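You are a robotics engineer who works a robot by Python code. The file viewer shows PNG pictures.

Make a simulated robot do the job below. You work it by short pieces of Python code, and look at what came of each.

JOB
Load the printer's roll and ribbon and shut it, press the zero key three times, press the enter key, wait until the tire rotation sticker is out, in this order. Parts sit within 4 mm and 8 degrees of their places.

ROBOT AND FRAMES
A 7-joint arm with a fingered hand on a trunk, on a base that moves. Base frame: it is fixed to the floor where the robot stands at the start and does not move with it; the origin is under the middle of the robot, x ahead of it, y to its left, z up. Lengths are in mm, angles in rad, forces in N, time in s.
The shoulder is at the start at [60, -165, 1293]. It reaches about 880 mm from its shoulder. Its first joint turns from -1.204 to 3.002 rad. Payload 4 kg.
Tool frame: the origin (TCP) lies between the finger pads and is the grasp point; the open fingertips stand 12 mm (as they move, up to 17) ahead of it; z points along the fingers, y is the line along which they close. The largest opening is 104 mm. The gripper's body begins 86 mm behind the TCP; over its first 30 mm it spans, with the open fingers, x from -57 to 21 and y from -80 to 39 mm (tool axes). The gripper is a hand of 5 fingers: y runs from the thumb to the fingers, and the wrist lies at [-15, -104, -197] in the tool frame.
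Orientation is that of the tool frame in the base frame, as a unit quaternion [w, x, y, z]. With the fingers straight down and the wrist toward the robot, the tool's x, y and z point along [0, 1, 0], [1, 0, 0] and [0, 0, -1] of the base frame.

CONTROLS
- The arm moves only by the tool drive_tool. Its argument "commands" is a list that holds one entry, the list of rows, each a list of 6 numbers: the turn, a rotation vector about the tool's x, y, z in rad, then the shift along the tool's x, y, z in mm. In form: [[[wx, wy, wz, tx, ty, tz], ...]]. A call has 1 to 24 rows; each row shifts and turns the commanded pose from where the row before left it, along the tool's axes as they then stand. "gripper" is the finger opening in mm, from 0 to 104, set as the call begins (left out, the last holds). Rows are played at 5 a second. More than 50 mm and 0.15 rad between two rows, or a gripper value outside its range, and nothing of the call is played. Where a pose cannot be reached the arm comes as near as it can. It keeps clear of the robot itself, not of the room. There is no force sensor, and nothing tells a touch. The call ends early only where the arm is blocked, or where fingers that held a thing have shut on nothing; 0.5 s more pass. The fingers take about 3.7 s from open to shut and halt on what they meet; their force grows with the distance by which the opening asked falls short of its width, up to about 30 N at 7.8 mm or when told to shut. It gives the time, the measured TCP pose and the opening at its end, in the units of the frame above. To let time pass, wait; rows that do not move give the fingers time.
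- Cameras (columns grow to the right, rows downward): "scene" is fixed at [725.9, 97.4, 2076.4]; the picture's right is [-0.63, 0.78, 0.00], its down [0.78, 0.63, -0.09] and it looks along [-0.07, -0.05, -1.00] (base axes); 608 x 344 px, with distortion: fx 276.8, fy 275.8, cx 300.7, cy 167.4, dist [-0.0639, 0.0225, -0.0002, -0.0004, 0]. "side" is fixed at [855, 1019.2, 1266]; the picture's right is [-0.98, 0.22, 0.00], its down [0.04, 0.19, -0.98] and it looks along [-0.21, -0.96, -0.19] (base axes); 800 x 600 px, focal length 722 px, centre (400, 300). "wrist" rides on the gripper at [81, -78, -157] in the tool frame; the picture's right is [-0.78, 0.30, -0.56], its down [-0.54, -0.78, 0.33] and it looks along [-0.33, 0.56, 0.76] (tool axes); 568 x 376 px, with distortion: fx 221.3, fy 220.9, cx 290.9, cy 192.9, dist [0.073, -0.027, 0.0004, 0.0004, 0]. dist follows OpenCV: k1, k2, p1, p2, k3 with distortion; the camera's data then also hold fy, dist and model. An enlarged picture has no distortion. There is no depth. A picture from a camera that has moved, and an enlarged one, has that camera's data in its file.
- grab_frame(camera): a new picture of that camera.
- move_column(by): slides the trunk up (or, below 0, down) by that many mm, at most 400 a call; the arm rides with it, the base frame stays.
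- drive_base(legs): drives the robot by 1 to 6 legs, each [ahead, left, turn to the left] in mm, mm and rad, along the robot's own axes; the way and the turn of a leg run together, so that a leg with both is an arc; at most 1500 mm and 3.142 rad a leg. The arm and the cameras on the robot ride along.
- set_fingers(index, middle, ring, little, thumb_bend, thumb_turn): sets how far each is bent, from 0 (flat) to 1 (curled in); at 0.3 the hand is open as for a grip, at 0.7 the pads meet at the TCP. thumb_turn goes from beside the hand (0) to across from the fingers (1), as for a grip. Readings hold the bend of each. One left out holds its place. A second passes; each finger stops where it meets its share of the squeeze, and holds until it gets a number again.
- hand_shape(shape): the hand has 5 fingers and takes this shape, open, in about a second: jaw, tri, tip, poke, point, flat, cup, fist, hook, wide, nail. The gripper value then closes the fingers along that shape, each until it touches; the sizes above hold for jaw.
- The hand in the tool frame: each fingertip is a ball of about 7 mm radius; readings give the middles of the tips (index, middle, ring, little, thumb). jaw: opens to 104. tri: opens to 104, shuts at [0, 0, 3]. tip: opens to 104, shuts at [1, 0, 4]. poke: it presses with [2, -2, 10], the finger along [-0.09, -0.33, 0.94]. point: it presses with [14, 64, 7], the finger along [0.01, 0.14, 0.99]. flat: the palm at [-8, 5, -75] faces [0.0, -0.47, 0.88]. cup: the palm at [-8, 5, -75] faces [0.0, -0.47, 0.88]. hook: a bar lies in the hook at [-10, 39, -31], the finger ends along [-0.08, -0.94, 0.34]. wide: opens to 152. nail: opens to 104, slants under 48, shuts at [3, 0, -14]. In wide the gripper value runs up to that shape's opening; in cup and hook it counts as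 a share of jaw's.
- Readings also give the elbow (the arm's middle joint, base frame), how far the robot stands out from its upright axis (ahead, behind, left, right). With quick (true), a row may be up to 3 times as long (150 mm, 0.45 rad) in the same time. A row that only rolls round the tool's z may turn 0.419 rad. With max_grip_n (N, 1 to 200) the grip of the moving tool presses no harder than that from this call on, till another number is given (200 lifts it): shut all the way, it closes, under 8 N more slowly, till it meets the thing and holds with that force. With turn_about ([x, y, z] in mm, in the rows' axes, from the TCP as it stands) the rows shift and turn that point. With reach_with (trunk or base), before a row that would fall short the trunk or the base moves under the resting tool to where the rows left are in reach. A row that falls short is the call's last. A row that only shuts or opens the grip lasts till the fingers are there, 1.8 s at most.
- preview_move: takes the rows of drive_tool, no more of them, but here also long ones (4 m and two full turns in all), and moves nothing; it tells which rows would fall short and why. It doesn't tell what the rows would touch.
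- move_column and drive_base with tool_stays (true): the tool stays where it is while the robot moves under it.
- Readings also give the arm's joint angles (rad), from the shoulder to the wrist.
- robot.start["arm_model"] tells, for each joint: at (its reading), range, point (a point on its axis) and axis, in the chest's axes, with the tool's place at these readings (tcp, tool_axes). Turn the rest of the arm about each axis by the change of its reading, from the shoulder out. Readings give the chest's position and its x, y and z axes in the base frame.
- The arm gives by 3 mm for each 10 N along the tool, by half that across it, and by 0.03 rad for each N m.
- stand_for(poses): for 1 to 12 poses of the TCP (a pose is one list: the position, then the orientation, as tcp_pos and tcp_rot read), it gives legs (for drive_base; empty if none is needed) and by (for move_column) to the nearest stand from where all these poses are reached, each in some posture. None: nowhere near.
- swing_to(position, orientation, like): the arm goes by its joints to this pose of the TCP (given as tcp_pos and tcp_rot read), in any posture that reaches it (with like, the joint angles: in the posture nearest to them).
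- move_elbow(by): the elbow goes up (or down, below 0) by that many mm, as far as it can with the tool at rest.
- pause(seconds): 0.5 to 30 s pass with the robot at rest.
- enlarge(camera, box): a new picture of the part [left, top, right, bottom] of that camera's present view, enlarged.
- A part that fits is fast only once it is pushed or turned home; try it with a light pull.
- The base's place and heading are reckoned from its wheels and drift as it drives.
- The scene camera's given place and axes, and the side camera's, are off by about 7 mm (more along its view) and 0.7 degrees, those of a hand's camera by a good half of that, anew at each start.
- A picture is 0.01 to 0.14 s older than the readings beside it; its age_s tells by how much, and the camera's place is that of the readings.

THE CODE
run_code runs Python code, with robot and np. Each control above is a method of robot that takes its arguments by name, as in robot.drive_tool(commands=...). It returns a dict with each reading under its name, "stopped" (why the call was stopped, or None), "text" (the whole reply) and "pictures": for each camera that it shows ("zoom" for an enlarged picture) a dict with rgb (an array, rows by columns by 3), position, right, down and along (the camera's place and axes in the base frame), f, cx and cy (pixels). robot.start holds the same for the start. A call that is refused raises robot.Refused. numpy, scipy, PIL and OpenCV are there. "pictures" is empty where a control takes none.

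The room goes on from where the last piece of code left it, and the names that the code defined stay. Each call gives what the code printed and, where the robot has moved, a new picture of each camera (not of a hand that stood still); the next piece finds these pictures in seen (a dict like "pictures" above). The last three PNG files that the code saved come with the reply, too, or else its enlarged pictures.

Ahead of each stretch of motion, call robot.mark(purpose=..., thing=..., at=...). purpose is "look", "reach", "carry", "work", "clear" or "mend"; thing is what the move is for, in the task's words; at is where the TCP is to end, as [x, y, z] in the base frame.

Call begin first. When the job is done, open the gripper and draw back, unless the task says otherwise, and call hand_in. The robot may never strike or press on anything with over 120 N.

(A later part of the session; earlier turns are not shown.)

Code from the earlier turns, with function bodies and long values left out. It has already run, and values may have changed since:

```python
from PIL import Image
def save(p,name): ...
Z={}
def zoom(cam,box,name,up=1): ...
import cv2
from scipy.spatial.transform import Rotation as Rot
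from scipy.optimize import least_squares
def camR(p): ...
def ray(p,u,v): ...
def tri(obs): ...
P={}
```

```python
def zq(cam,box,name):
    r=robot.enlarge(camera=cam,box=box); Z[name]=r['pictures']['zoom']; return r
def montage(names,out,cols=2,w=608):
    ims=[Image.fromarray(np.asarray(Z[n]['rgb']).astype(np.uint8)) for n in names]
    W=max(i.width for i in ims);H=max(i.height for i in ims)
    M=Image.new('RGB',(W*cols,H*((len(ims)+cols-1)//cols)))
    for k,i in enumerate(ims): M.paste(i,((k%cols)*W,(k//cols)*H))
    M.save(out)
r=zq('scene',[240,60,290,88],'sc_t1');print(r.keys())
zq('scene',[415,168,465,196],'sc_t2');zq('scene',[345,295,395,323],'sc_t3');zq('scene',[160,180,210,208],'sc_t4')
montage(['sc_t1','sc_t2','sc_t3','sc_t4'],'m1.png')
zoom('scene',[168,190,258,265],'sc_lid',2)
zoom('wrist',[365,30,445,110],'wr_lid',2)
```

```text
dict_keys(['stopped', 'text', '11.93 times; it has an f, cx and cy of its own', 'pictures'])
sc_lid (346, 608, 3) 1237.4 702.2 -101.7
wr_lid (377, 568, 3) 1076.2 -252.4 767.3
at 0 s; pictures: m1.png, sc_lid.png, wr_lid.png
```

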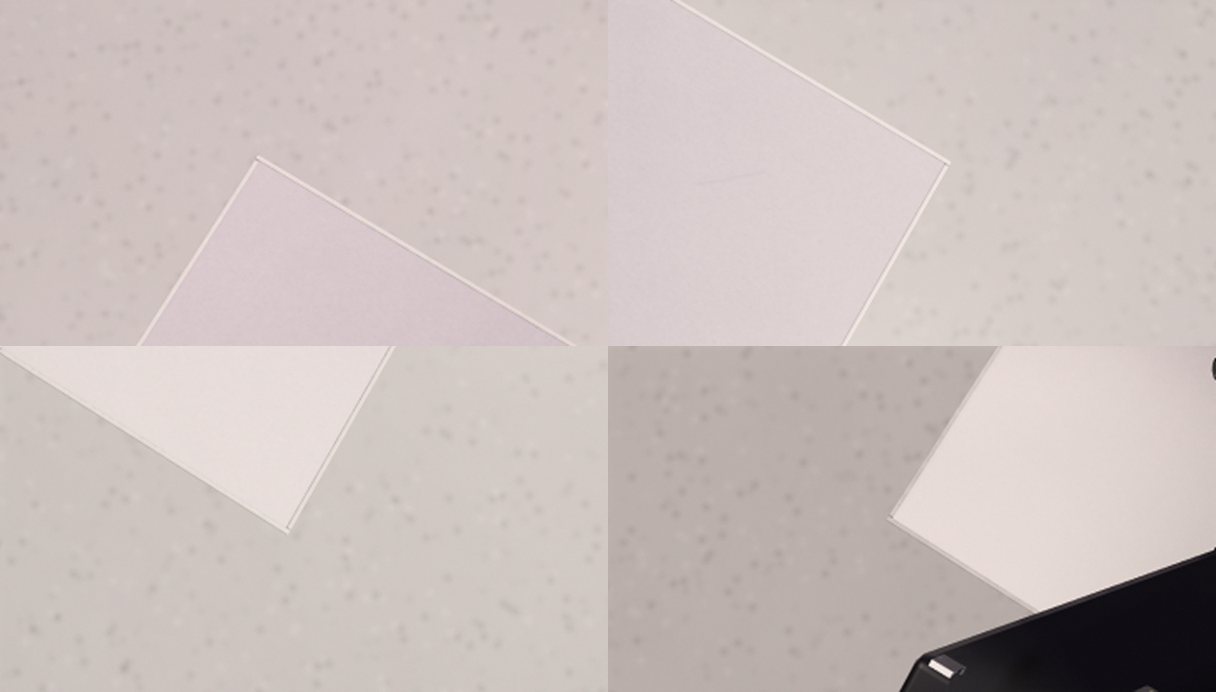

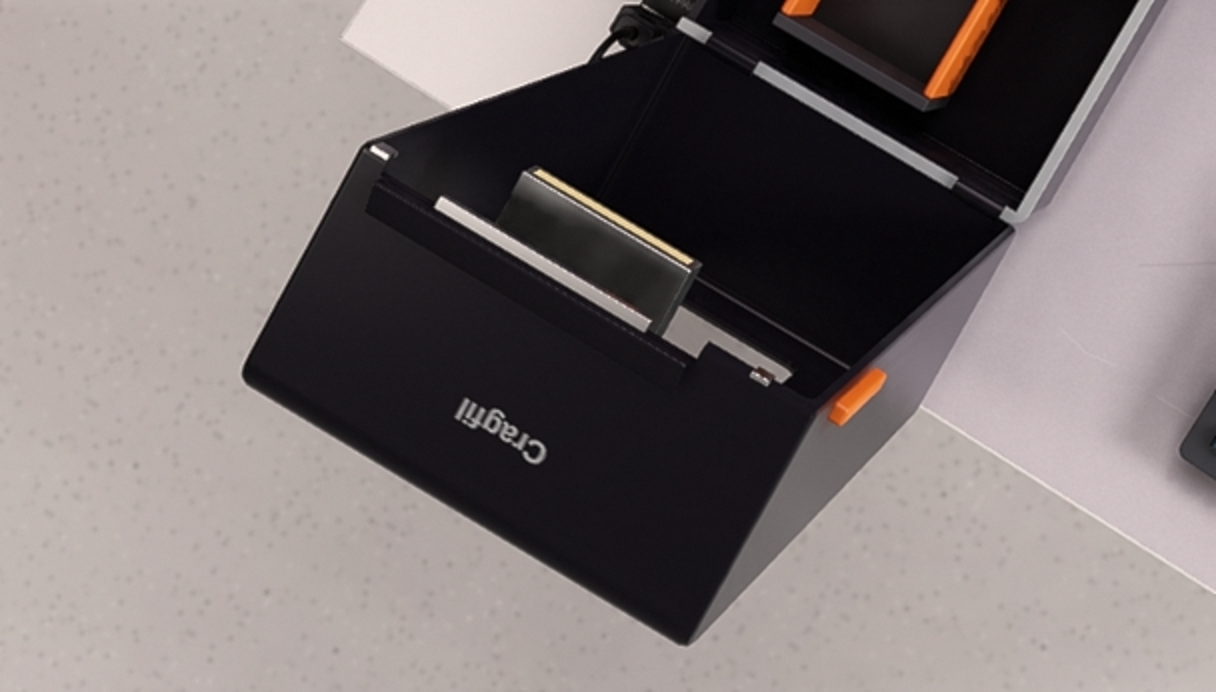

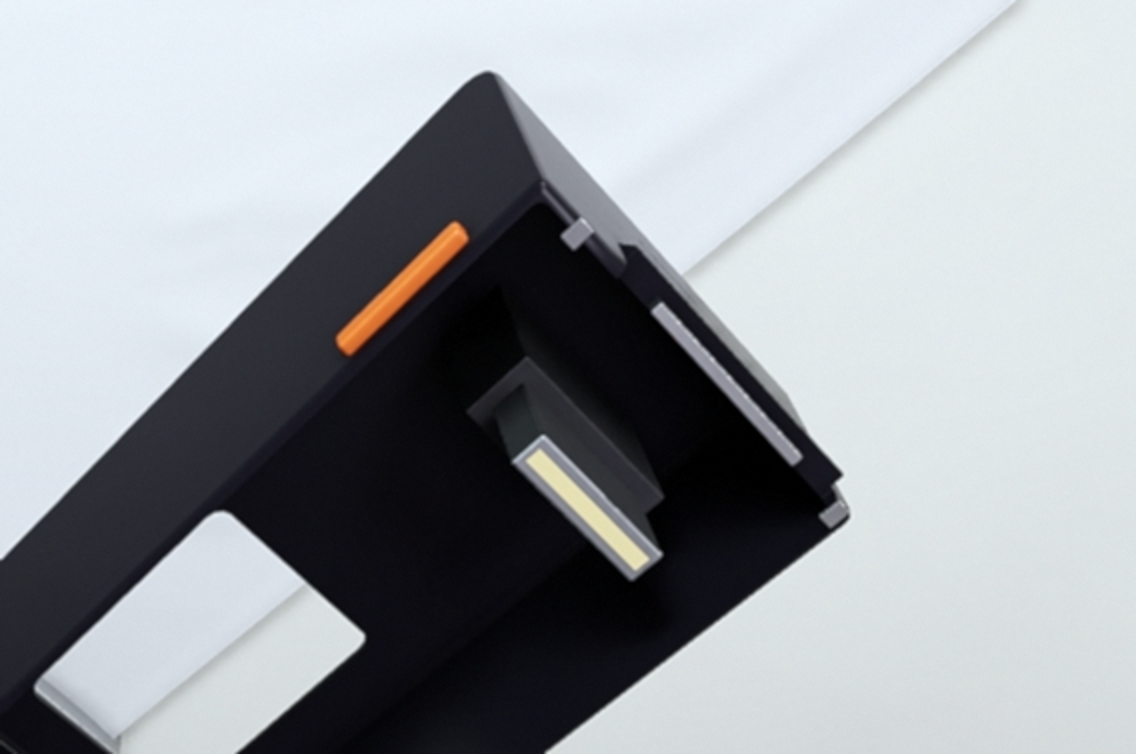

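```python
zq('wrist',[15,130,65,163],'wr_t2');zq('wrist',[160,0,210,33],'wr_t3')
montage(['wr_t2','wr_t3'],'m1.png')
zoom('side',[180,310,310,400],'sd_bay')
zoom('side',[70,145,190,235],'sd_lidtop')
```

```text
sd_bay (600, 800, 3) 4443.5 1353.8 -38.5
sd_lidtop (600, 800, 3) 4813.8 2200.0 1033.3
at 0 s; pictures: m1.png, sd_bay.png, sd_lidtop.png
```

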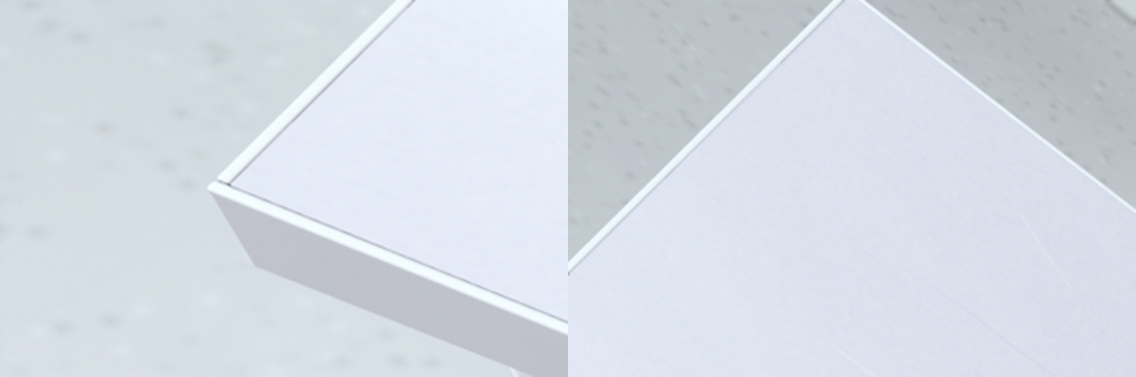

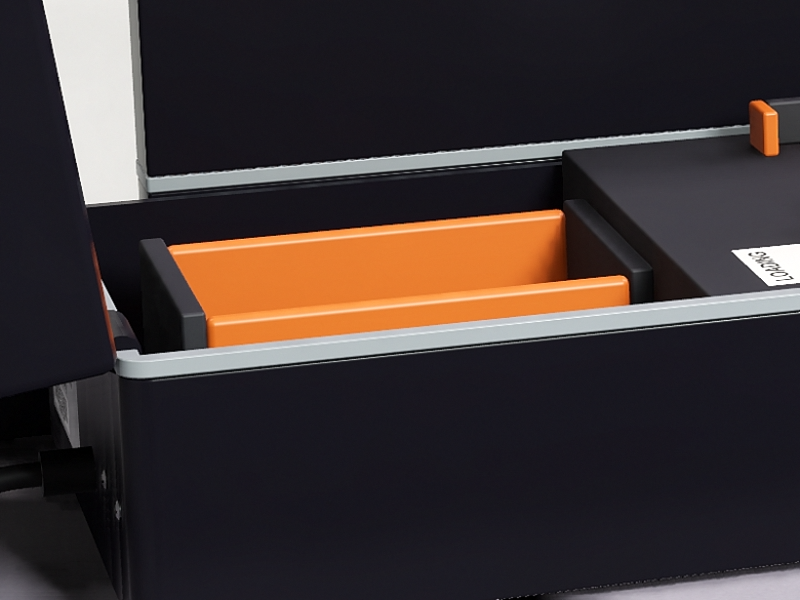

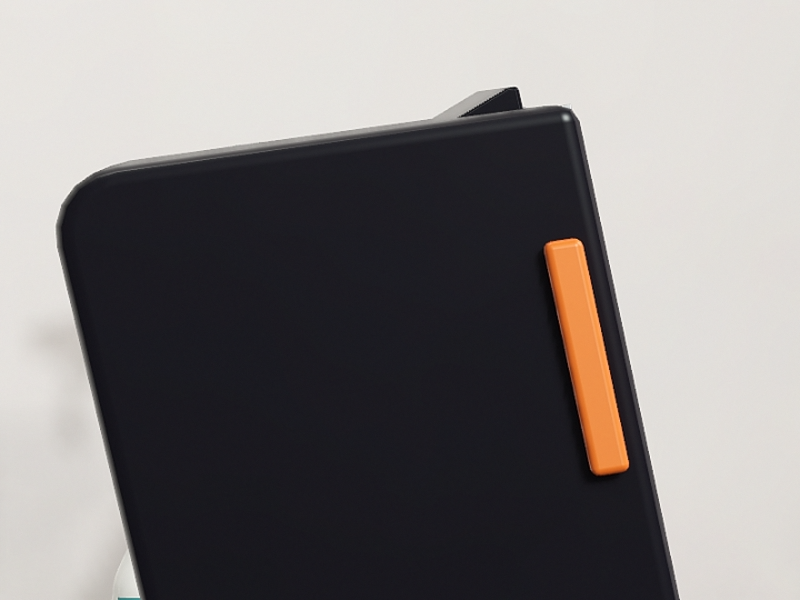

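```python
def q2R(q): return Rot.from_quat([q[1],q[2],q[3],q[0]]).as_matrix()
def R2q(R):
    q=Rot.from_matrix(R).as_quat(); return [float(q[3]),float(q[0]),float(q[1]),float(q[2])]
def ctype(n): return {'sc':0,'sd':1,'si':1,'wr':2}[n[:2]]
CAL=np.zeros((3,6))
def campose(n,cal=None):
    cal=CAL if cal is None else cal
    p=Z[n]
    if 'R0' not in p: p['R0']=camR(p)
    R=p['R0'];c=cal[ctype(n)]
    return np.array(p['position'],float)+R@c[3:],R@Rot.from_rotvec(c[:3]).as_matrix()
def norm_xy(n,u,v):
    p=Z[n]
    if 'dist' in p:
        K=np.array([[p['f'],0,p['cx']],[0,p.get('fy',p['f']),p['cy']],[0,0,1]])
        return cv2.undistortPoints(np.array([[[u,v]]],float),K,np.array(p['dist'])).ravel()
    return np.array([(u-p['cx'])/p['f'],(v-p['cy'])/p['f']])
def cray(n,u,v):
    o,R=campose(n);d=R@np.r_[norm_xy(n,u,v),1];return o,d/np.linalg.norm(d)
def tri(obs):
    A=np.zeros((3,3));b=np.zeros(3);rs=[]
    for n,u,v in obs:
        o,d=cray(n,u,v);M=np.eye(3)-np.outer(d,d);A+=M;b+=M@o;rs.append((o,M))
    X=np.linalg.solve(A,b)
    return X,[round(float(np.linalg.norm(M@(X-o))),1) for o,M in rs]
def onz(n,u,v,z):
    o,d=cray(n,u,v);return o+d*(z-o[2])/d[2]
def proj(n,X):
    o,R=campose(n);p=Z[n];c=(np.atleast_2d(X)-o)@R
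    if 'dist' in p:
        K=np.array([[p['f'],0,p['cx']],[0,p.get('fy',p['f']),p['cy']],[0,0,1]])
        return cv2.projectPoints(c.reshape(-1,1,3),np.zeros(3),np.zeros(3),K,np.array(p['dist']))[0].reshape(-1,2)
    return c[:,:2]/c[:,2:]*p['f']+[p['cx'],p['cy']]
def h(n,u,v): return (n,u/2,v/2)
P['lab2'].append(h('wr_bay',265,576));P['lab3'].append(h('wr_bay',283,405));P['lab4'].append(h('wr_bay',378,467))
P['ribA1'].append(h('wr_rib',680,557));P['ribA2'].append(h('wr_rib',445,124))
P['ribT1']=[('sc_rib',264,98),('sd_rib',432,110),h('wr_rib',762,549)]
P['ribT2']=[('sc_rib',322,278),('sd_rib',270,323),h('wr_rib',530,122)]
def kb(k,a,b,c): P[k]=[h('sc_kb2',*a),('sd_kb',*b),h('wr_kb',*c)]
kb('kup',(829,356),(598,318),(354,262));kb('kleft',(782,370),(522,309),(401,263));kb('kdown',(810,386),(535,332),(366,238));kb('kright',(837,406),(542,356),(331,212))
kb('n0',(336,280),(176,118),(826,457));kb('r0',(715,404),(400,308),(456,253));kb('ok',(365,300),(180,137),(796,433));kb('enter',(723,492),(293,372),(424,174));kb('n1',(363,174),(324,76),(838,544))
P['t1']=[('sc_t1',258,156),('sd_roll',703,298)]
P['t2']=[('sc_t2',343,162),('wr_t2',208,187)]
P['t3']=[('sc_t3',289,187),('wr_t3',283,-11)]
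P['t4']=[('sc_t4',279,174)]
P['head1']=[h('sc_lid',536,172),h('wr_lid',641,564)]
P['head2']=[h('sc_lid',692,263),h('wr_lid',533,455)]
P['pinD']=[('sd_hand',293,469),h('wr_idx',282,275)]
P['pinP']=[('sd_hand',338,368),h('wr_idx',440,213)]
P['pinT']=[('sd_hand',659,446),h('wr_thumb',473,268)]
s=robot.start
def tips_w(s): return np.array(s['tcp_pos'])+np.array(s['fingertips'])@q2R(s['tcp_rot']).T
T0=tips_w(s)
KN=[('sd_hand',643,528,T0[4],1.0),('sd_hand',249,532,T0[0],1.0),('sc_hand',468/2,568/2,T0[0],1.0),('sc_hand',333/2,382/2,T0[3],1.0),
    ('wr_idx',600/2,552/2,T0[2],0.7),('wr_idx',422/2,465/2,T0[1],0.7),('wr_idx',268/2,350/2,T0[0],0.7)]
for n,u,v,X,sg in KN: print(n,(u,v),proj(n,X))
SAMEZ=[['t1','t2','t3','t4'],['lab1','lab2','lab3','lab4'],['ribA1','ribA2','ribT1','ribT2']]
PT={}
def BA(verbose=True):
    global CAL
    keys=list(P);X0=[]
    for k in keys:
        X0.append(PT[k] if k in PT else (tri(P[k])[0] if len(P[k])>1 else onz(*P[k][0],920)))
    obs=[(i,n,norm_xy(n,u,v)) for i,k in enumerate(keys) for n,u,v in P[k]]
    kn=[(n,norm_xy(n,u,v),X,sg) for n,u,v,X,sg in KN]
    names=set([o[1] for o in obs]+[o[0] for o in kn])
    pri=np.array([[.007]*3+[4,4,7],[.007]*3+[4,4,7],[.004]*3+[2.3,2.3,4]])
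    def res(x):
        cal=x[:18].reshape(3,6);X=x[18:].reshape(-1,3);cp={n:campose(n,cal) for n in names};r=[(cal/pri).ravel()]
        for i,n,xy in obs:
            o,R=cp[n];c=R.T@(X[i]-o); sg=np.hypot(c[2]/Z[n]['f']*0.7,0.3)
            r.append((c[:2]-xy*c[2])/sg)
        for n,xy,Xk,sg in kn:
            o,R=cp[n];c=R.T@(Xk-o);r.append((c[:2]-xy*c[2])/sg)
        for g in SAMEZ:
            z=np.array([X[keys.index(k),2] for k in g]);r.append((z-z.mean())/0.2)
        return np.concatenate(r)
    sol=least_squares(res,np.r_[CAL.ravel(),np.ravel(X0)],x_scale=np.r_[pri.ravel(),np.ones(3*len(keys))*3],loss='soft_l1',f_scale=2)
    CAL=sol.x[:18].reshape(3,6);cov=np.linalg.inv(sol.jac.T@sol.jac);sd=np.sqrt(np.diag(cov))
    for i,k in enumerate(keys):
        PT[k]=sol.x[18+3*i:21+3*i]
        if verbose: print(k,PT[k],sd[18+3*i:21+3*i],[round(float(np.linalg.norm(np.cross(PT[k]-cray(*o)[0],cray(*o)[1]))),1) for o in P[k]])
    print('cost',sol.cost);print(np.c_[np.degrees(CAL[:,:3]),CAL[:,3:]])
    for n,u,v,X,sg in KN:
        o,d=cray(n,u,v);print(n,(X-o)-d*((X-o)@d))
BA()
```

```text
sd_hand (643, 528) [[611.04 541.52]]
sd_hand (249, 532) [[221.05 541.35]]
sc_hand (234.0, 284.0) [[203.93 287.01]]
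sc_hand (166.5, 191.0) [[133.78 200.43]]
wr_idx (300.0, 276.0) [[290.91 261.09]]
wr_idx (211.0, 232.5) [[200.22 215.69]]
wr_idx (134.0, 175.0) [[123.07 159.71]]
lab1 [715.05 -57.51 991.46] [2.39 1.7  1.95] [0.2, 0.2]
lab2 [709.02 -21.86 991.44] [2.32 1.54 1.94] [0.2, 0.2, 0.1]
lab3 [768.31 -11.85 991.45] [2.58 1.61 1.96] [0.3, 0.2, 0.2]
lab4 [774.1  -47.75 991.52] [2.65 1.72 1.96] [0.1, 0.1, 0.5]
ribA1 [643.09 345.21 950.62] [1.79 1.55 1.92] [0.2, 0.1, 0.1]
ribA2 [691.8  418.32 950.64] [2.   1.89 1.92] [0.4, 0.2, 0.2]
ribT1 [656.64 335.91 950.53] [1.85 1.55 1.92] [0.3, 0.2, 0.0]
ribT2 [705.09 409.15 950.54] [2.06 1.88 1.92] [0.3, 0.2, 0.2]
kup [807.22 343.11 958.  ] [2.52 1.92 2.  ] [0.5, 0.2, 0.2]
kleft [824.78 331.56 957.05] [2.6  1.93 2.02] [0.1, 0.1, 0.2]
kdown [822.51 345.13 956.94] [2.59 1.96 2.02] [0.4, 0.1, 0.5]
kright [821.65 358.87 956.86] [2.58 1.99 2.01] [0.3, 0.0, 0.2]
n0 [916.17 163.43 951.95] [3.12 1.87 2.2 ] [0.1, 0.2, 0.6]
r0 [853.95 319.33 954.71] [2.74 1.97 2.06] [0.3, 0.2, 0.5]
ok [914.42 178.66 951.74] [3.1  1.88 2.19] [0.6, 0.1, 0.5]
enter [879.7  344.85 952.49] [2.85 2.09 2.08] [0.4, 0.1, 0.1]
n1 [873.7  143.8  954.53] [2.94 1.76 2.16] [0.6, 0.1, 0.4]
t1 [ 447.89 -368.83  922.52] [1.98 3.15 2.19] [0.2, 0.2]
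t2 [324.98 527.97 922.54] [1.19 1.95 2.19] [0.1, 0.1]
t3 [936.69 611.36 922.59] [3.2  3.18 2.2 ] [0.5, 0.3]
t4 [1061.18 -284.23  922.55] [4.47 3.11 2.2 ] [0.0]
head1 [ 967.51 -104.22 1214.22] [3.6  2.08 1.73] [0.0, 0.0]
head2 [ 956.48  -42.67 1214.6 ] [3.47 1.92 1.65] [0.4, 0.4]
pinD [ 301.    204.4  1306.69] [0.54 0.52 0.57] [0.0, 0.0]
pinP [ 292.28  206.61 1330.58] [0.55 0.53 0.58] [0.1, 0.1]
pinT [ 194.8   199.99 1313.28] [0.69 0.6  0.64] [0.1, 0.1]
cost 19.454270276117185
[[-0.06 -0.59 -0.43 -1.35  3.36  3.57]
 [ 0.33 -0.09  0.21 -1.43  3.43 11.45]
 [-0.17 -0.05 -0.21 -1.41 -2.89 -0.17]]
sd_hand [ 0.26 -0.25 -1.07]
sd_hand [ 0.37 -0.26 -0.21]
sc_hand [-1.84 -0.6   0.92]
sc_hand [ 0.17 -0.04 -0.1 ]
wr_idx [0.14 0.05 0.08]
wr_idx [0.33 0.39 0.05]
wr_idx [0.1  0.17 0.  ]
at 0 s; pictures: none, as the robot has not moved
```

```python
def show(n,up=2,g=1.0,out=None,pts=None,lines=None):
    a=np.asarray(Z[n]['rgb']).astype(float)/255
    a=(a**g*255).astype(np.uint8)
    a=cv2.resize(a,None,fx=up,fy=up,interpolation=cv2.INTER_CUBIC)
    if pts is not None:
        for q in proj(n,np.array(pts)): cv2.drawMarker(a,(int(q[0]*up),int(q[1]*up)),(255,0,0),cv2.MARKER_CROSS,11,1)
    for L in (lines or []):
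        q=proj(n,np.array(L))*up-0.5
        cv2.polylines(a,[np.round(q*16).astype(np.int32)],False,(0,255,0),1,cv2.LINE_AA,4)
    Image.fromarray(a).save(out or n+'.png')
zq('scene',[238,133,294,175],'sc_seat');show('sc_seat',2,0.55)
show('sd_label',2,0.6)
show('sc_bay2',2,0.5)
```

```text
at 0 s; pictures: sc_seat.png, sd_label.png, sc_bay2.png
```

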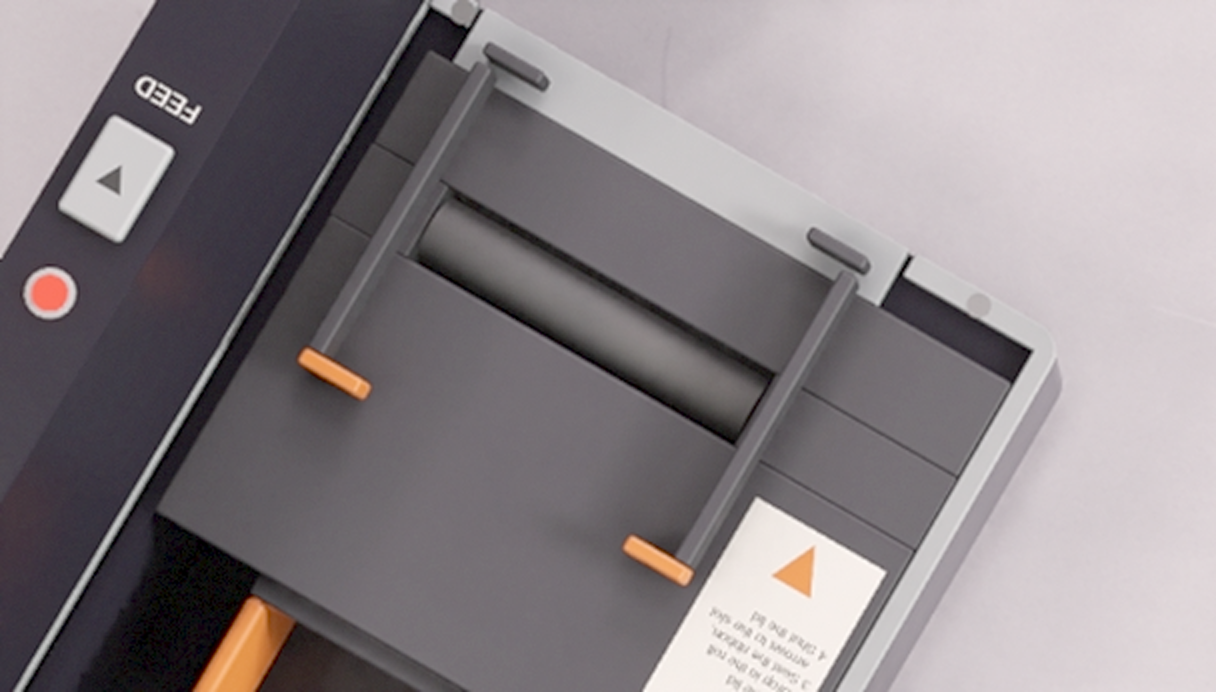

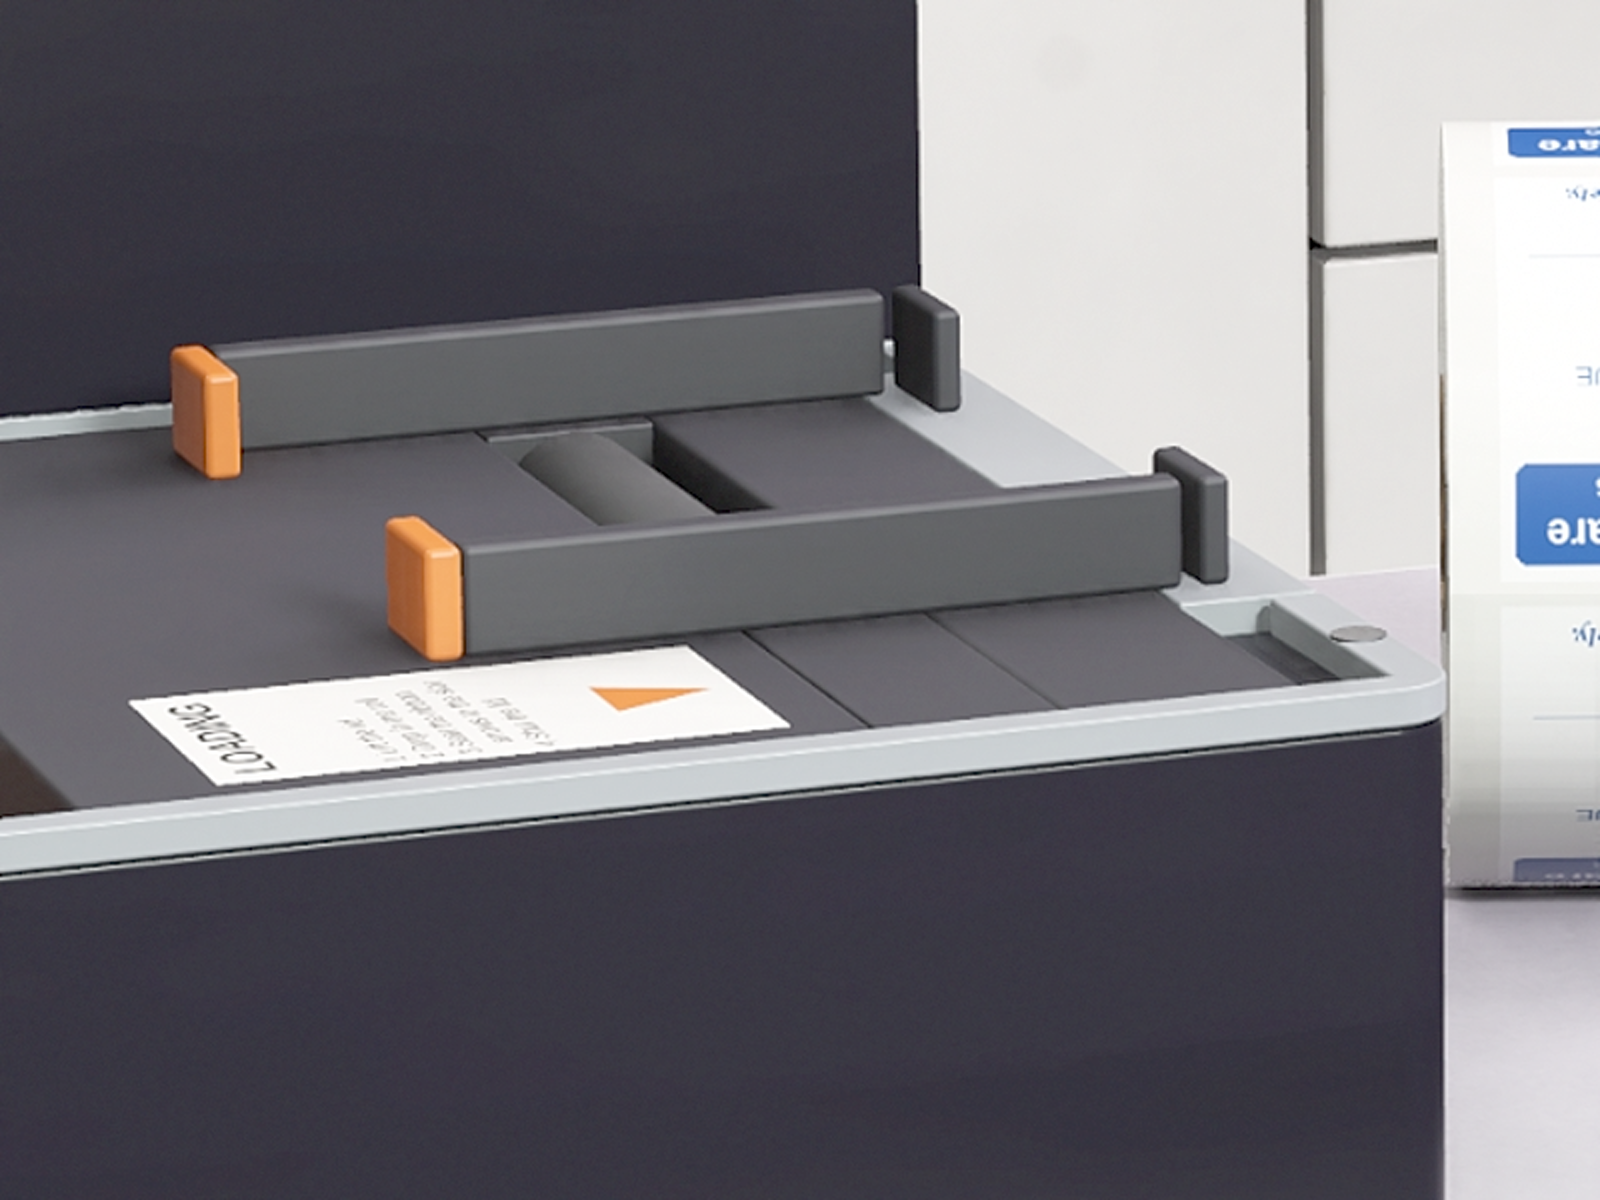

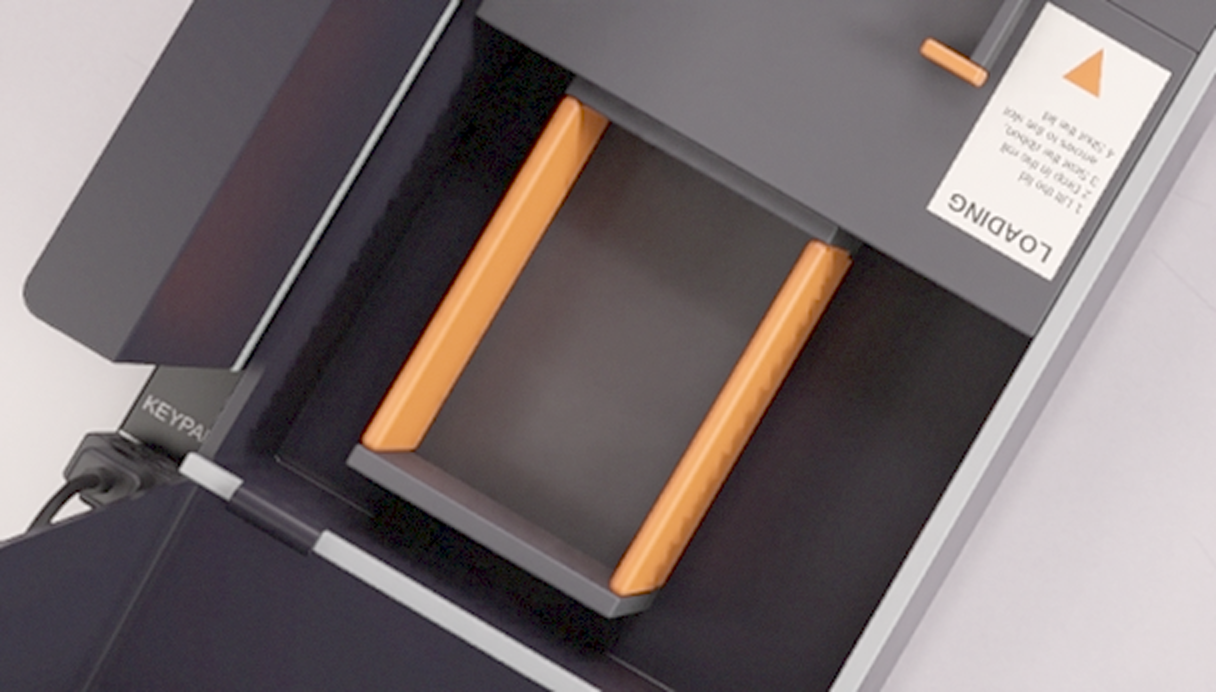

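```python
P['st1']=[h('sc_seat',331,374),h('sd_label',204,360)]
P['st2']=[h('sc_seat',655,561),h('sd_label',423,531)]
P['st3']=[h('sc_seat',514,66),h('sd_label',926,297)]
P['st4']=[h('sc_seat',836,250),h('sd_label',1191,460)]
P['dot']=[h('sc_seat',979,304),h('sd_label',1358,633)]
P['led']=[h('sc_seat',49,293),('sd_pr',344,93)]
P['g1r']=[h('sc_bay2',372,444),('sd_bay',167,245),h('wr_bay',588,329)]
P['g2r']=[h('sc_bay2',619,590),('sd_bay',208,318),h('wr_bay',424,211)]
P['g1f']=[h('sc_bay2',573,99),('sd_bay',561,210)]
P['g2f']=[h('sc_bay2',820,244),('sd_bay',625,276)]
P['hg1']=[h('sc_bay2',319,541),h('wr_bay',605,254)]
P['hg2']=[h('sc_lid',953,183),h('wr_bay',383,89)]
P['tw']=[h('sc_bay2',117,361),h('wr_bay',946,220),('sd_pr',88,111)]
for k in ['st1','st2','st3','st4','dot','led','g1r','g2r','g1f','g2f','hg1','hg2','tw']: print(k,*tri(P[k])); PT[k]=tri(P[k])[0]
def ang(v): return np.degrees(np.arctan2(v[1],v[0]))
print(ang(PT['st1']-PT['st3']),ang(PT['st2']-PT['st4']),ang(PT['st2']-PT['st1'])-90,ang(PT['g1r']-PT['g1f']))
seat=np.mean([PT['st%d'%i] for i in (1,2,3,4)],0);bay=np.mean([PT[k] for k in ('g1r','g2r','g1f','g2f')],0)
print(seat,bay,ang(bay-seat))
def Rz(d): return Rot.from_euler('z',d,degrees=True).as_matrix()
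PA=ang(bay-seat);PO=np.r_[seat[:2],0]
def toP(X): return (np.array(X)-PO)@Rz(PA)
def frP(X): return np.array(X)@Rz(PA).T+PO
for k in ['st1','st2','st3','st4','dot','led','g1r','g2r','g1f','g2f','hg1','hg2','tw','head1','head2','lab1','lab3']: print(k,toP(PT[k]))
zq('scene',[345,205,383,241],'sc_rib2');show('sc_rib2',2,0.7)
show('sc_roll',2);show('sd_rib',2,0.8)
```

```text
st1 [ 756.72 -153.02 1003.64] [0.1, 0.1]
st2 [ 741.97  -64.49 1003.69] [0.2, 0.2]
st3 [ 672.27 -167.08 1003.62] [0.0, 0.0]
st4 [ 657.5   -78.86 1003.46] [0.2, 0.2]
dot [645.41 -45.8  991.63] [0.2, 0.2]
led [ 780.32 -193.19 1087.03] [0.0, 0.0]
g1r [ 909.49 -118.95  982.73] [0.4, 0.7, 0.4]
g2r [897.69 -46.83 982.23] [0.3, 0.4, 0.4]
g1f [ 810.72 -136.43  982.28] [0.5, 0.5]
g2f [798.82 -63.96 982.37] [0.2, 0.2]
hg1 [ 934.57 -112.29  990.35] [0.2, 0.2]
hg2 [917.89 -13.94 990.61] [0.3, 0.3]
tw [ 915.78 -156.42 1086.3 ] [1.1, 1.1, 2.0]
9.449700923583645 9.65279515230807 9.4644251661215 10.034867414509513
[ 707.11 -115.86 1003.6 ] [854.18 -91.54 982.4 ] 9.390313626600818
st1 [  42.88  -44.75 1003.64]
st2 [  42.77   44.99 1003.69]
st3 [ -42.73  -44.84 1003.62]
st4 [ -42.91   44.6  1003.46]
dot [-49.45  79.19 991.63]
led [  59.61  -88.23 1087.03]
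g1r [199.16 -36.07 982.73]
g2r [199.28  37.02 982.23]
g1f [ 98.86 -37.2  982.28]
g2f [ 98.94  36.25 982.37]
hg1 [224.99 -33.59 990.35]
hg2 [224.58  66.17 990.61]
tw [ 199.25  -74.06 1086.3 ]
head1 [ 258.8   -31.   1214.22]
head2 [ 257.97   31.52 1214.6 ]
lab1 [ 17.35  56.27 991.46]
lab3 [ 77.35  92.64 991.45]
at 0 s; pictures: sc_rib2.png, sc_roll.png, sd_rib.png
```

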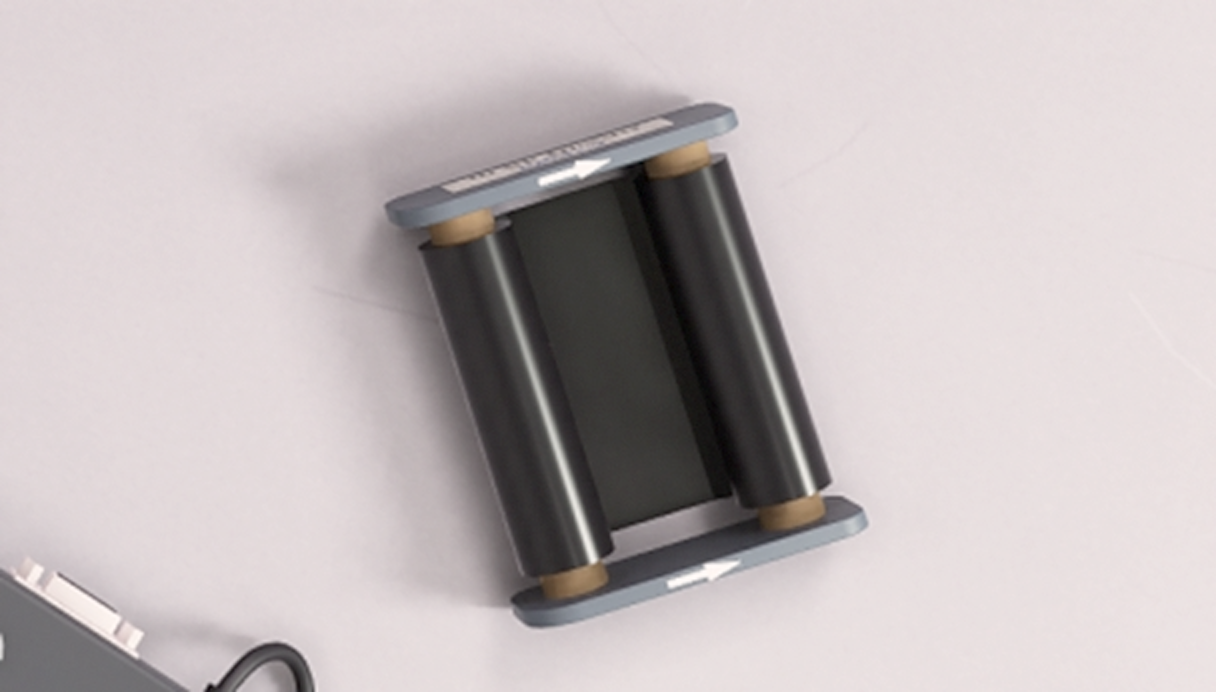

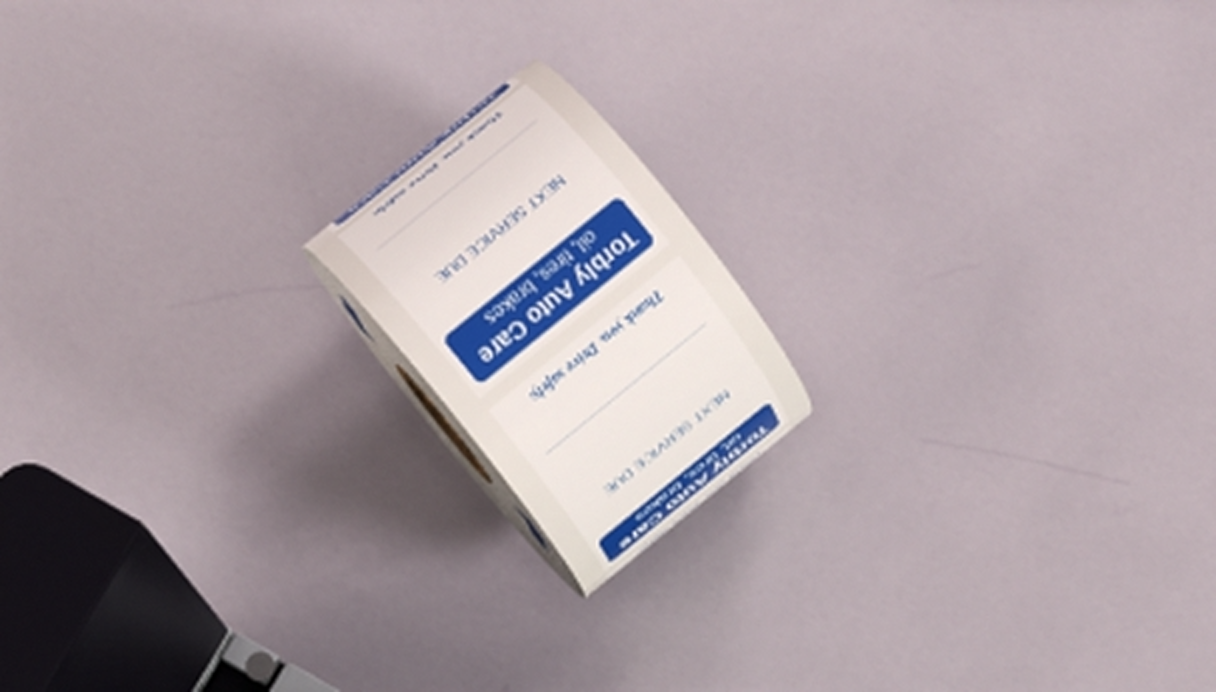

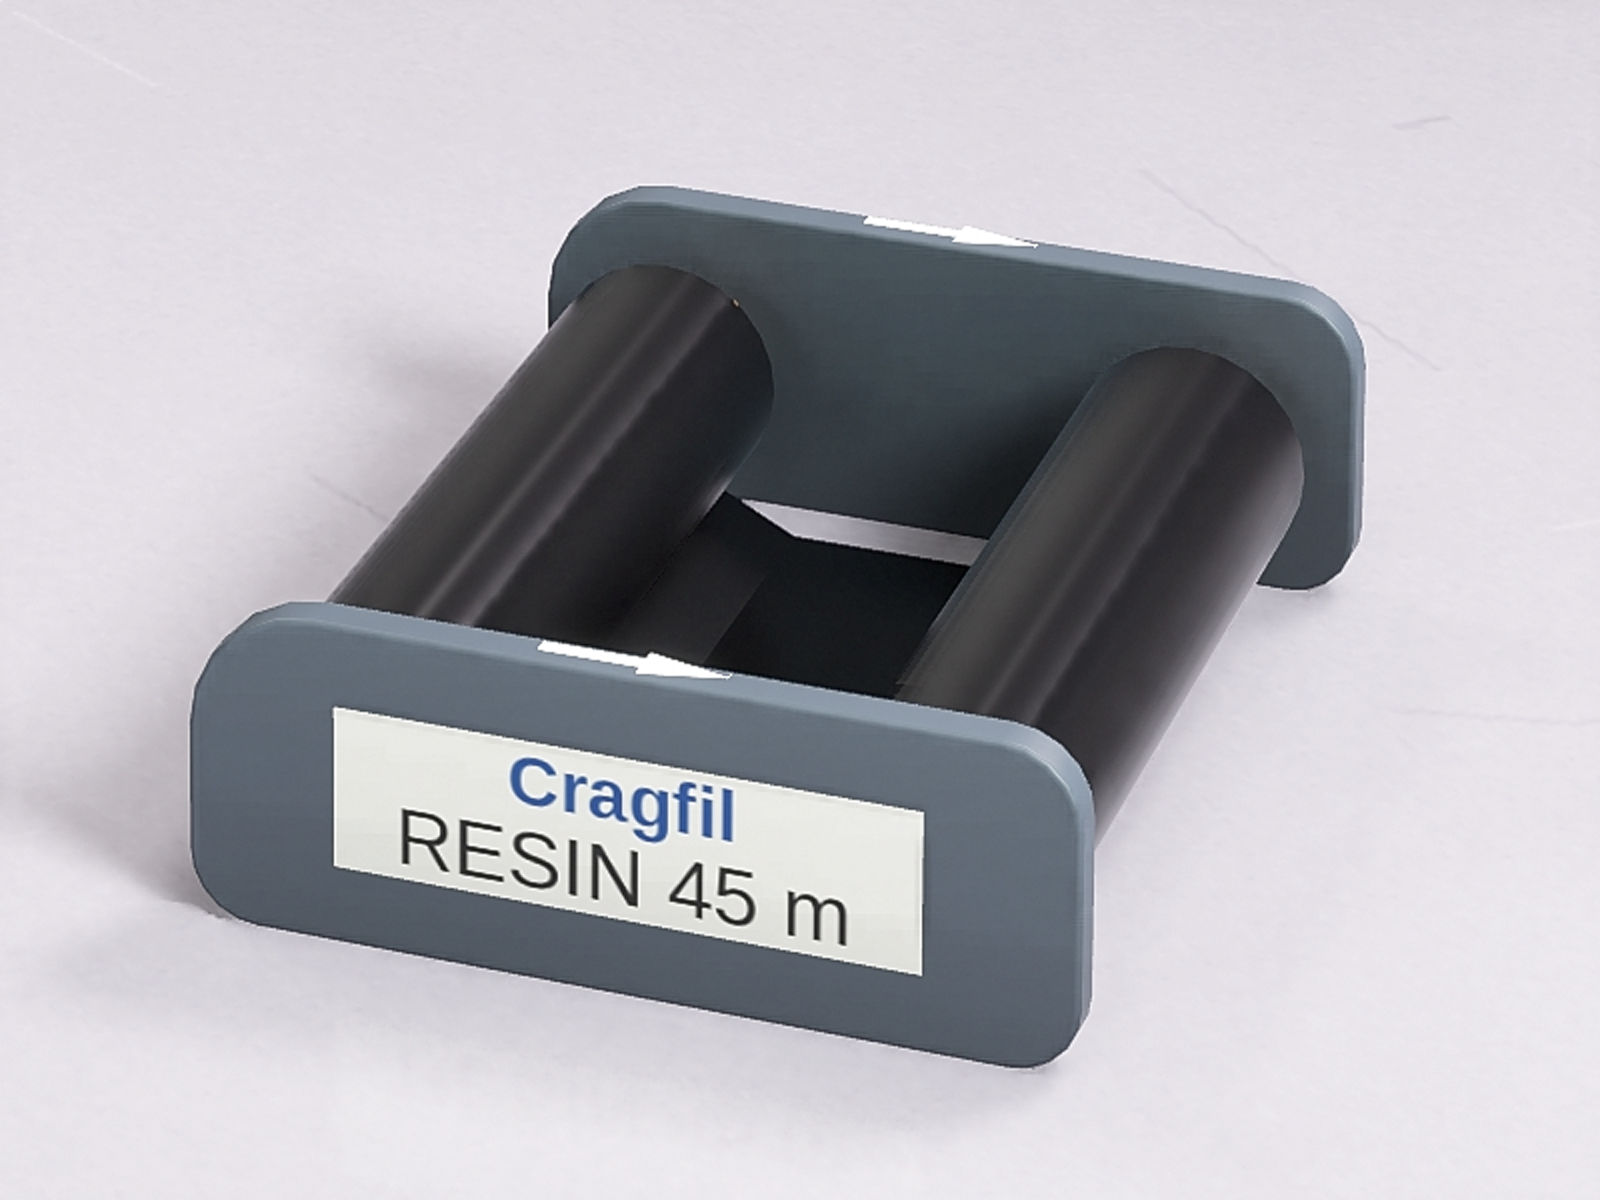

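```python
TZ=922.5
def circ(c,ax,R,n=73):
    ax=np.array(ax,float);ax/=np.linalg.norm(ax);u=np.cross([0,0,1],ax);u/=np.linalg.norm(u);v=np.cross(ax,u)
    t=np.linspace(0,2*np.pi,n);return c+R*(np.outer(np.cos(t),u)+np.outer(np.sin(t),v))
def rollm(c,ax,R,W):
    ax=np.array(ax,float);return [circ(np.array(c)+ax*W/2,ax,R),circ(np.array(c)-ax*W/2,ax,R)]
def sil_res(n,pts,X):
    hull=cv2.convexHull((proj(n,X)).astype(np.float32))
    return [cv2.pointPolygonTest(hull,(float(u),float(v)),True) for u,v in pts]
S1=np.array([(303,247),(420,152),(541,61),(680,207),(813,410),(700,506),(587,598),(400,405),(530,545)])/2
S2=[(260,97),(490,95),(260,518),(490,515),(527,330),(231,250)]
def f(x):
    X=np.vstack(rollm(x[:3],Rz(x[3])[:,0],x[4],x[5]))
    return np.r_[sil_res('sc_roll',S1,X),sil_res('sd_roll',S2,X)]
c0=onz('sc_roll',280,165,970)
so=least_squares(f,np.r_[c0,-10,46,62],diff_step=1e-3,method='lm');print(so.x,so.fun);RL=so.x
print('rails',[toP(onz(*h('sc_seat',*p),1003.6)) for p in [(312,343),(326,350),(476,63),(491,68),(676,556),(691,563),(841,271),(856,279)]])
print('stops',[toP(onz(*h('sc_seat',*p),1003.6)) for p in [(338,366),(329,381),(661,553),(652,568),(518,58),(510,73),(841,242),(833,257)]])
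print('guides',[toP(onz(*h('sc_bay2',*p),982.3)) for p in [(463,272),(483,283),(711,413),(731,423),(500,520),(490,543),(700,172)]])
print('floor',toP(tri([h('sc_bay2',418,448),h('wr_bay',497,384)])[0]))
ax=(PT['ribT1']+PT['ribT2']-PT['ribA1']-PT['ribA2']);print(ang(ax),ang(PT['ribA2']+PT['ribT2']-PT['ribA1']-PT['ribT1'])-90)
RA=ang(PT['ribA2']+PT['ribT2']-PT['ribA1']-PT['ribT1'])-90
RC=np.mean([PT[k] for k in ['ribA1','ribA2','ribT1','ribT2']],0);RC[2]=TZ+14;print(RC,RA)
def rrect(L,H,r):
    o=[]
    for cx,cz,a0 in [(1,1,0),(-1,1,90),(-1,-1,180),(1,-1,270)]:
        for a in np.radians(np.linspace(a0,a0+90,6)): o.append([cx*(L/2-r)+r*np.cos(a),cz*(H/2-r)+r*np.sin(a)])
    return np.array(o+o[:1])
def ribm(c,R,L=76,W=92,H=28):
    q=rrect(L,H,7);return [np.c_[q[:,0],np.full(len(q),y),q[:,1]]@R.T+c for y in (-W/2,-W/2+4,W/2-4,W/2)]
show('sc_rib2',2,0.7,lines=ribm(RC,Rz(RA)));show('sd_rib',1,0.8,lines=ribm(RC,Rz(RA)))
show('sc_roll',2,lines=rollm(RL[:3],Rz(RL[3])[:,0],RL[4],RL[5]))
```

```text
[ 575.   -191.47  968.33  -11.35   46.02   62.29] [ 0.1  -0.58 -0.73 -0.81 -0.52 -0.2  -0.67 -3.62  2.1   0.37  0.21 -0.16  0.66  0.97  0.79]
rails [array([  38.86,  -52.55, 1003.6 ]), array([  38.64,  -48.79, 1003.6 ]), array([ -38.79,  -53.14, 1003.6 ]), array([ -39.54,  -49.4 , 1003.6 ]), array([  39.47,   48.64, 1003.6 ]), array([  39.13,   52.57, 1003.6 ]), array([ -38.96,   48.15, 1003.6 ]), array([ -39.08,   52.23, 1003.6 ])]
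stops [array([  40.51,  -44.33, 1003.6 ]), array([  44.67,  -44.35, 1003.6 ]), array([  40.63,   45.18, 1003.6 ]), array([  44.78,   45.15, 1003.6 ]), array([ -44.85,  -45.02, 1003.6 ]), array([ -40.76,  -44.82, 1003.6 ]), array([ -44.99,   44.63, 1003.6 ]), array([ -40.92,   44.8 , 1003.6 ])]
guides [array([150.06, -38.66, 982.3 ]), array([149.91, -32.82, 982.3 ]), array([149.23,  34.18, 982.3 ]), array([148.86,  39.86, 982.3 ]), array([198.98,   1.75, 982.3 ]), array([205.19,   2.53, 982.3 ]), array([ 98.2 ,   0.51, 982.3 ])]
floor [198.33 -33.65 945.59]
-34.52891892802353 -33.58042045062661
[674.16 377.15 936.5 ] -33.58042045062661
at 0 s; pictures: sc_rib2.png, sd_rib.png, sc_roll.png
```

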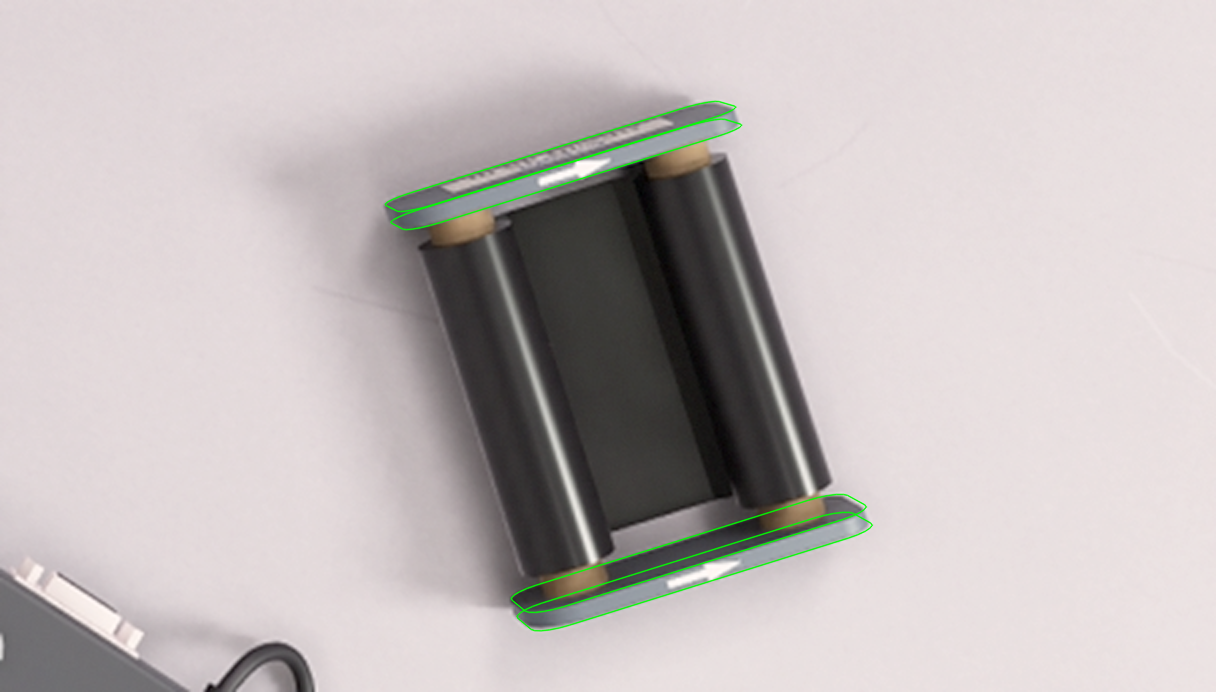

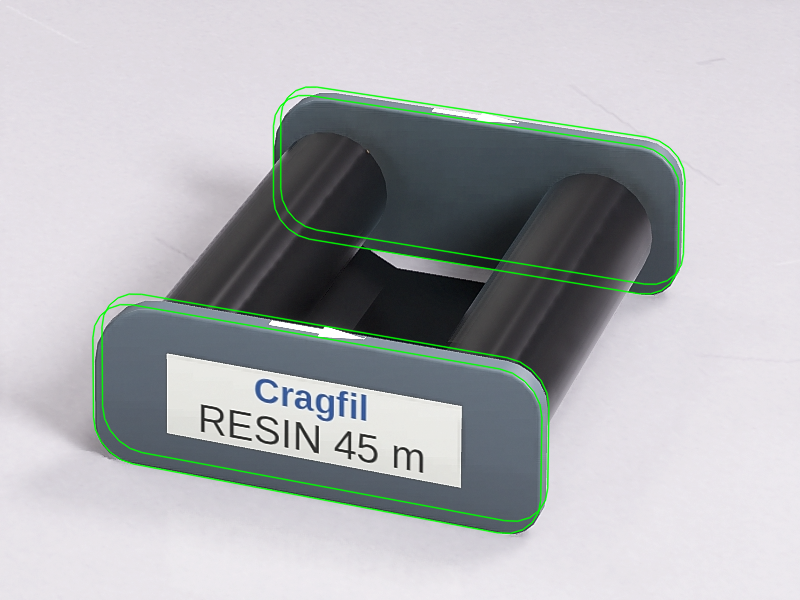

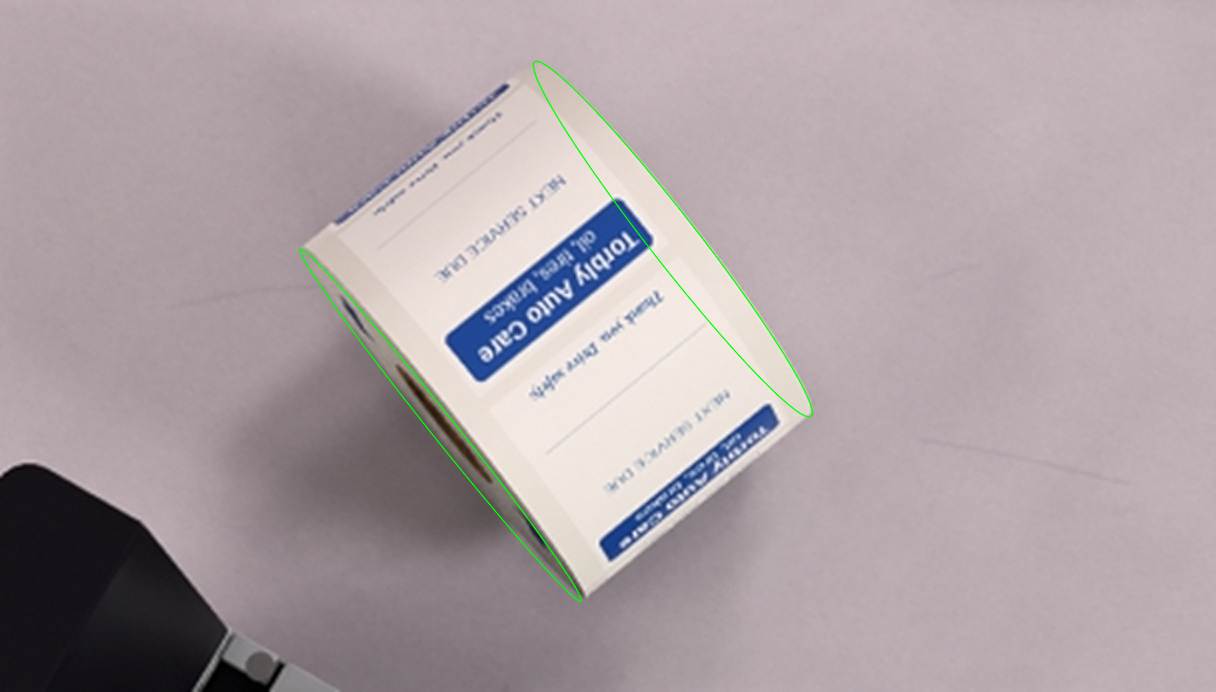

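```python
zq('wrist',[40,150,380,376],'wr_under');show('wr_under',2)
zq('scene',[300,0,480,140],'sc_base');show('sc_base',2,0.7)
def Rdown(yaw,pitch=0,roll=0):
    # tool y along heading yaw; pitch>0 tips the fingers forward (toward tool y)
    return Rz(yaw)@np.array([[0,1,0],[1,0,0],[0,0,-1.]]).T@Rot.from_euler('x',-pitch,degrees=True).as_matrix()@Rot.from_euler('y',roll,degrees=True).as_matrix()
print(Rdown(0,30))
def pose(p,R): return [float(x) for x in p]+R2q(R)
G=pose([575,-191,990],Rdown(-11));B1=pose([854,-91,1013],Rdown(99.4));B2=pose([854,-91,1013],Rdown(-80.6))
RG=pose([674,377,938],Rdown(-33.6));RP=pose([707,-116,1007],Rdown(9.4));LD=pose(frP([335,15,1240]),Rdown(9.4));K1=pose([854,319,965],Rdown(9,19));K2=pose([880,345,962],Rdown(9,19))
for nm,L in [('G',[G]),('B1',[B1]),('B2',[B2]),('GB1',[G,B1]),('GB2',[G,B2]),('RG',[RG]),('LD',[LD]),('all1',[G,B1,RG,RP,LD,K1,K2]),('all2',[G,B2,RG,RP,LD,K1,K2])]:
    print(nm,robot.stand_for(poses=L)['text'])
```

```text
[[ 0.    0.87  0.5 ]
 [ 1.    0.    0.  ]
 [ 0.    0.5  -0.87]]
G legs: []
by: 0.0
B1 legs: [[300.0, 0.0, 0.0]]
by: 0.0
B2 legs: [[300.0, 0.0, 0.0]]
by: 0.0
GB1 legs: [[375.0, 150.0, 0.0]]
by: 100.0
GB2 legs: [[300.0, 75.0, 0.0]]
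by: 100.0
RG legs: [[225.0, 225.0, 0.0]]
by: 0.0
LD legs: [[375.0, 0.0, 0.0]]
by: 0.0
all1 legs: [[375.0, 150.0, 0.0]]
by: 100.0
all2 legs: [[375.0, 150.0, 0.0]]
by: 100.0
at 0 s; pictures: scene, wrist, side, wr_under.png, sc_base.png
```

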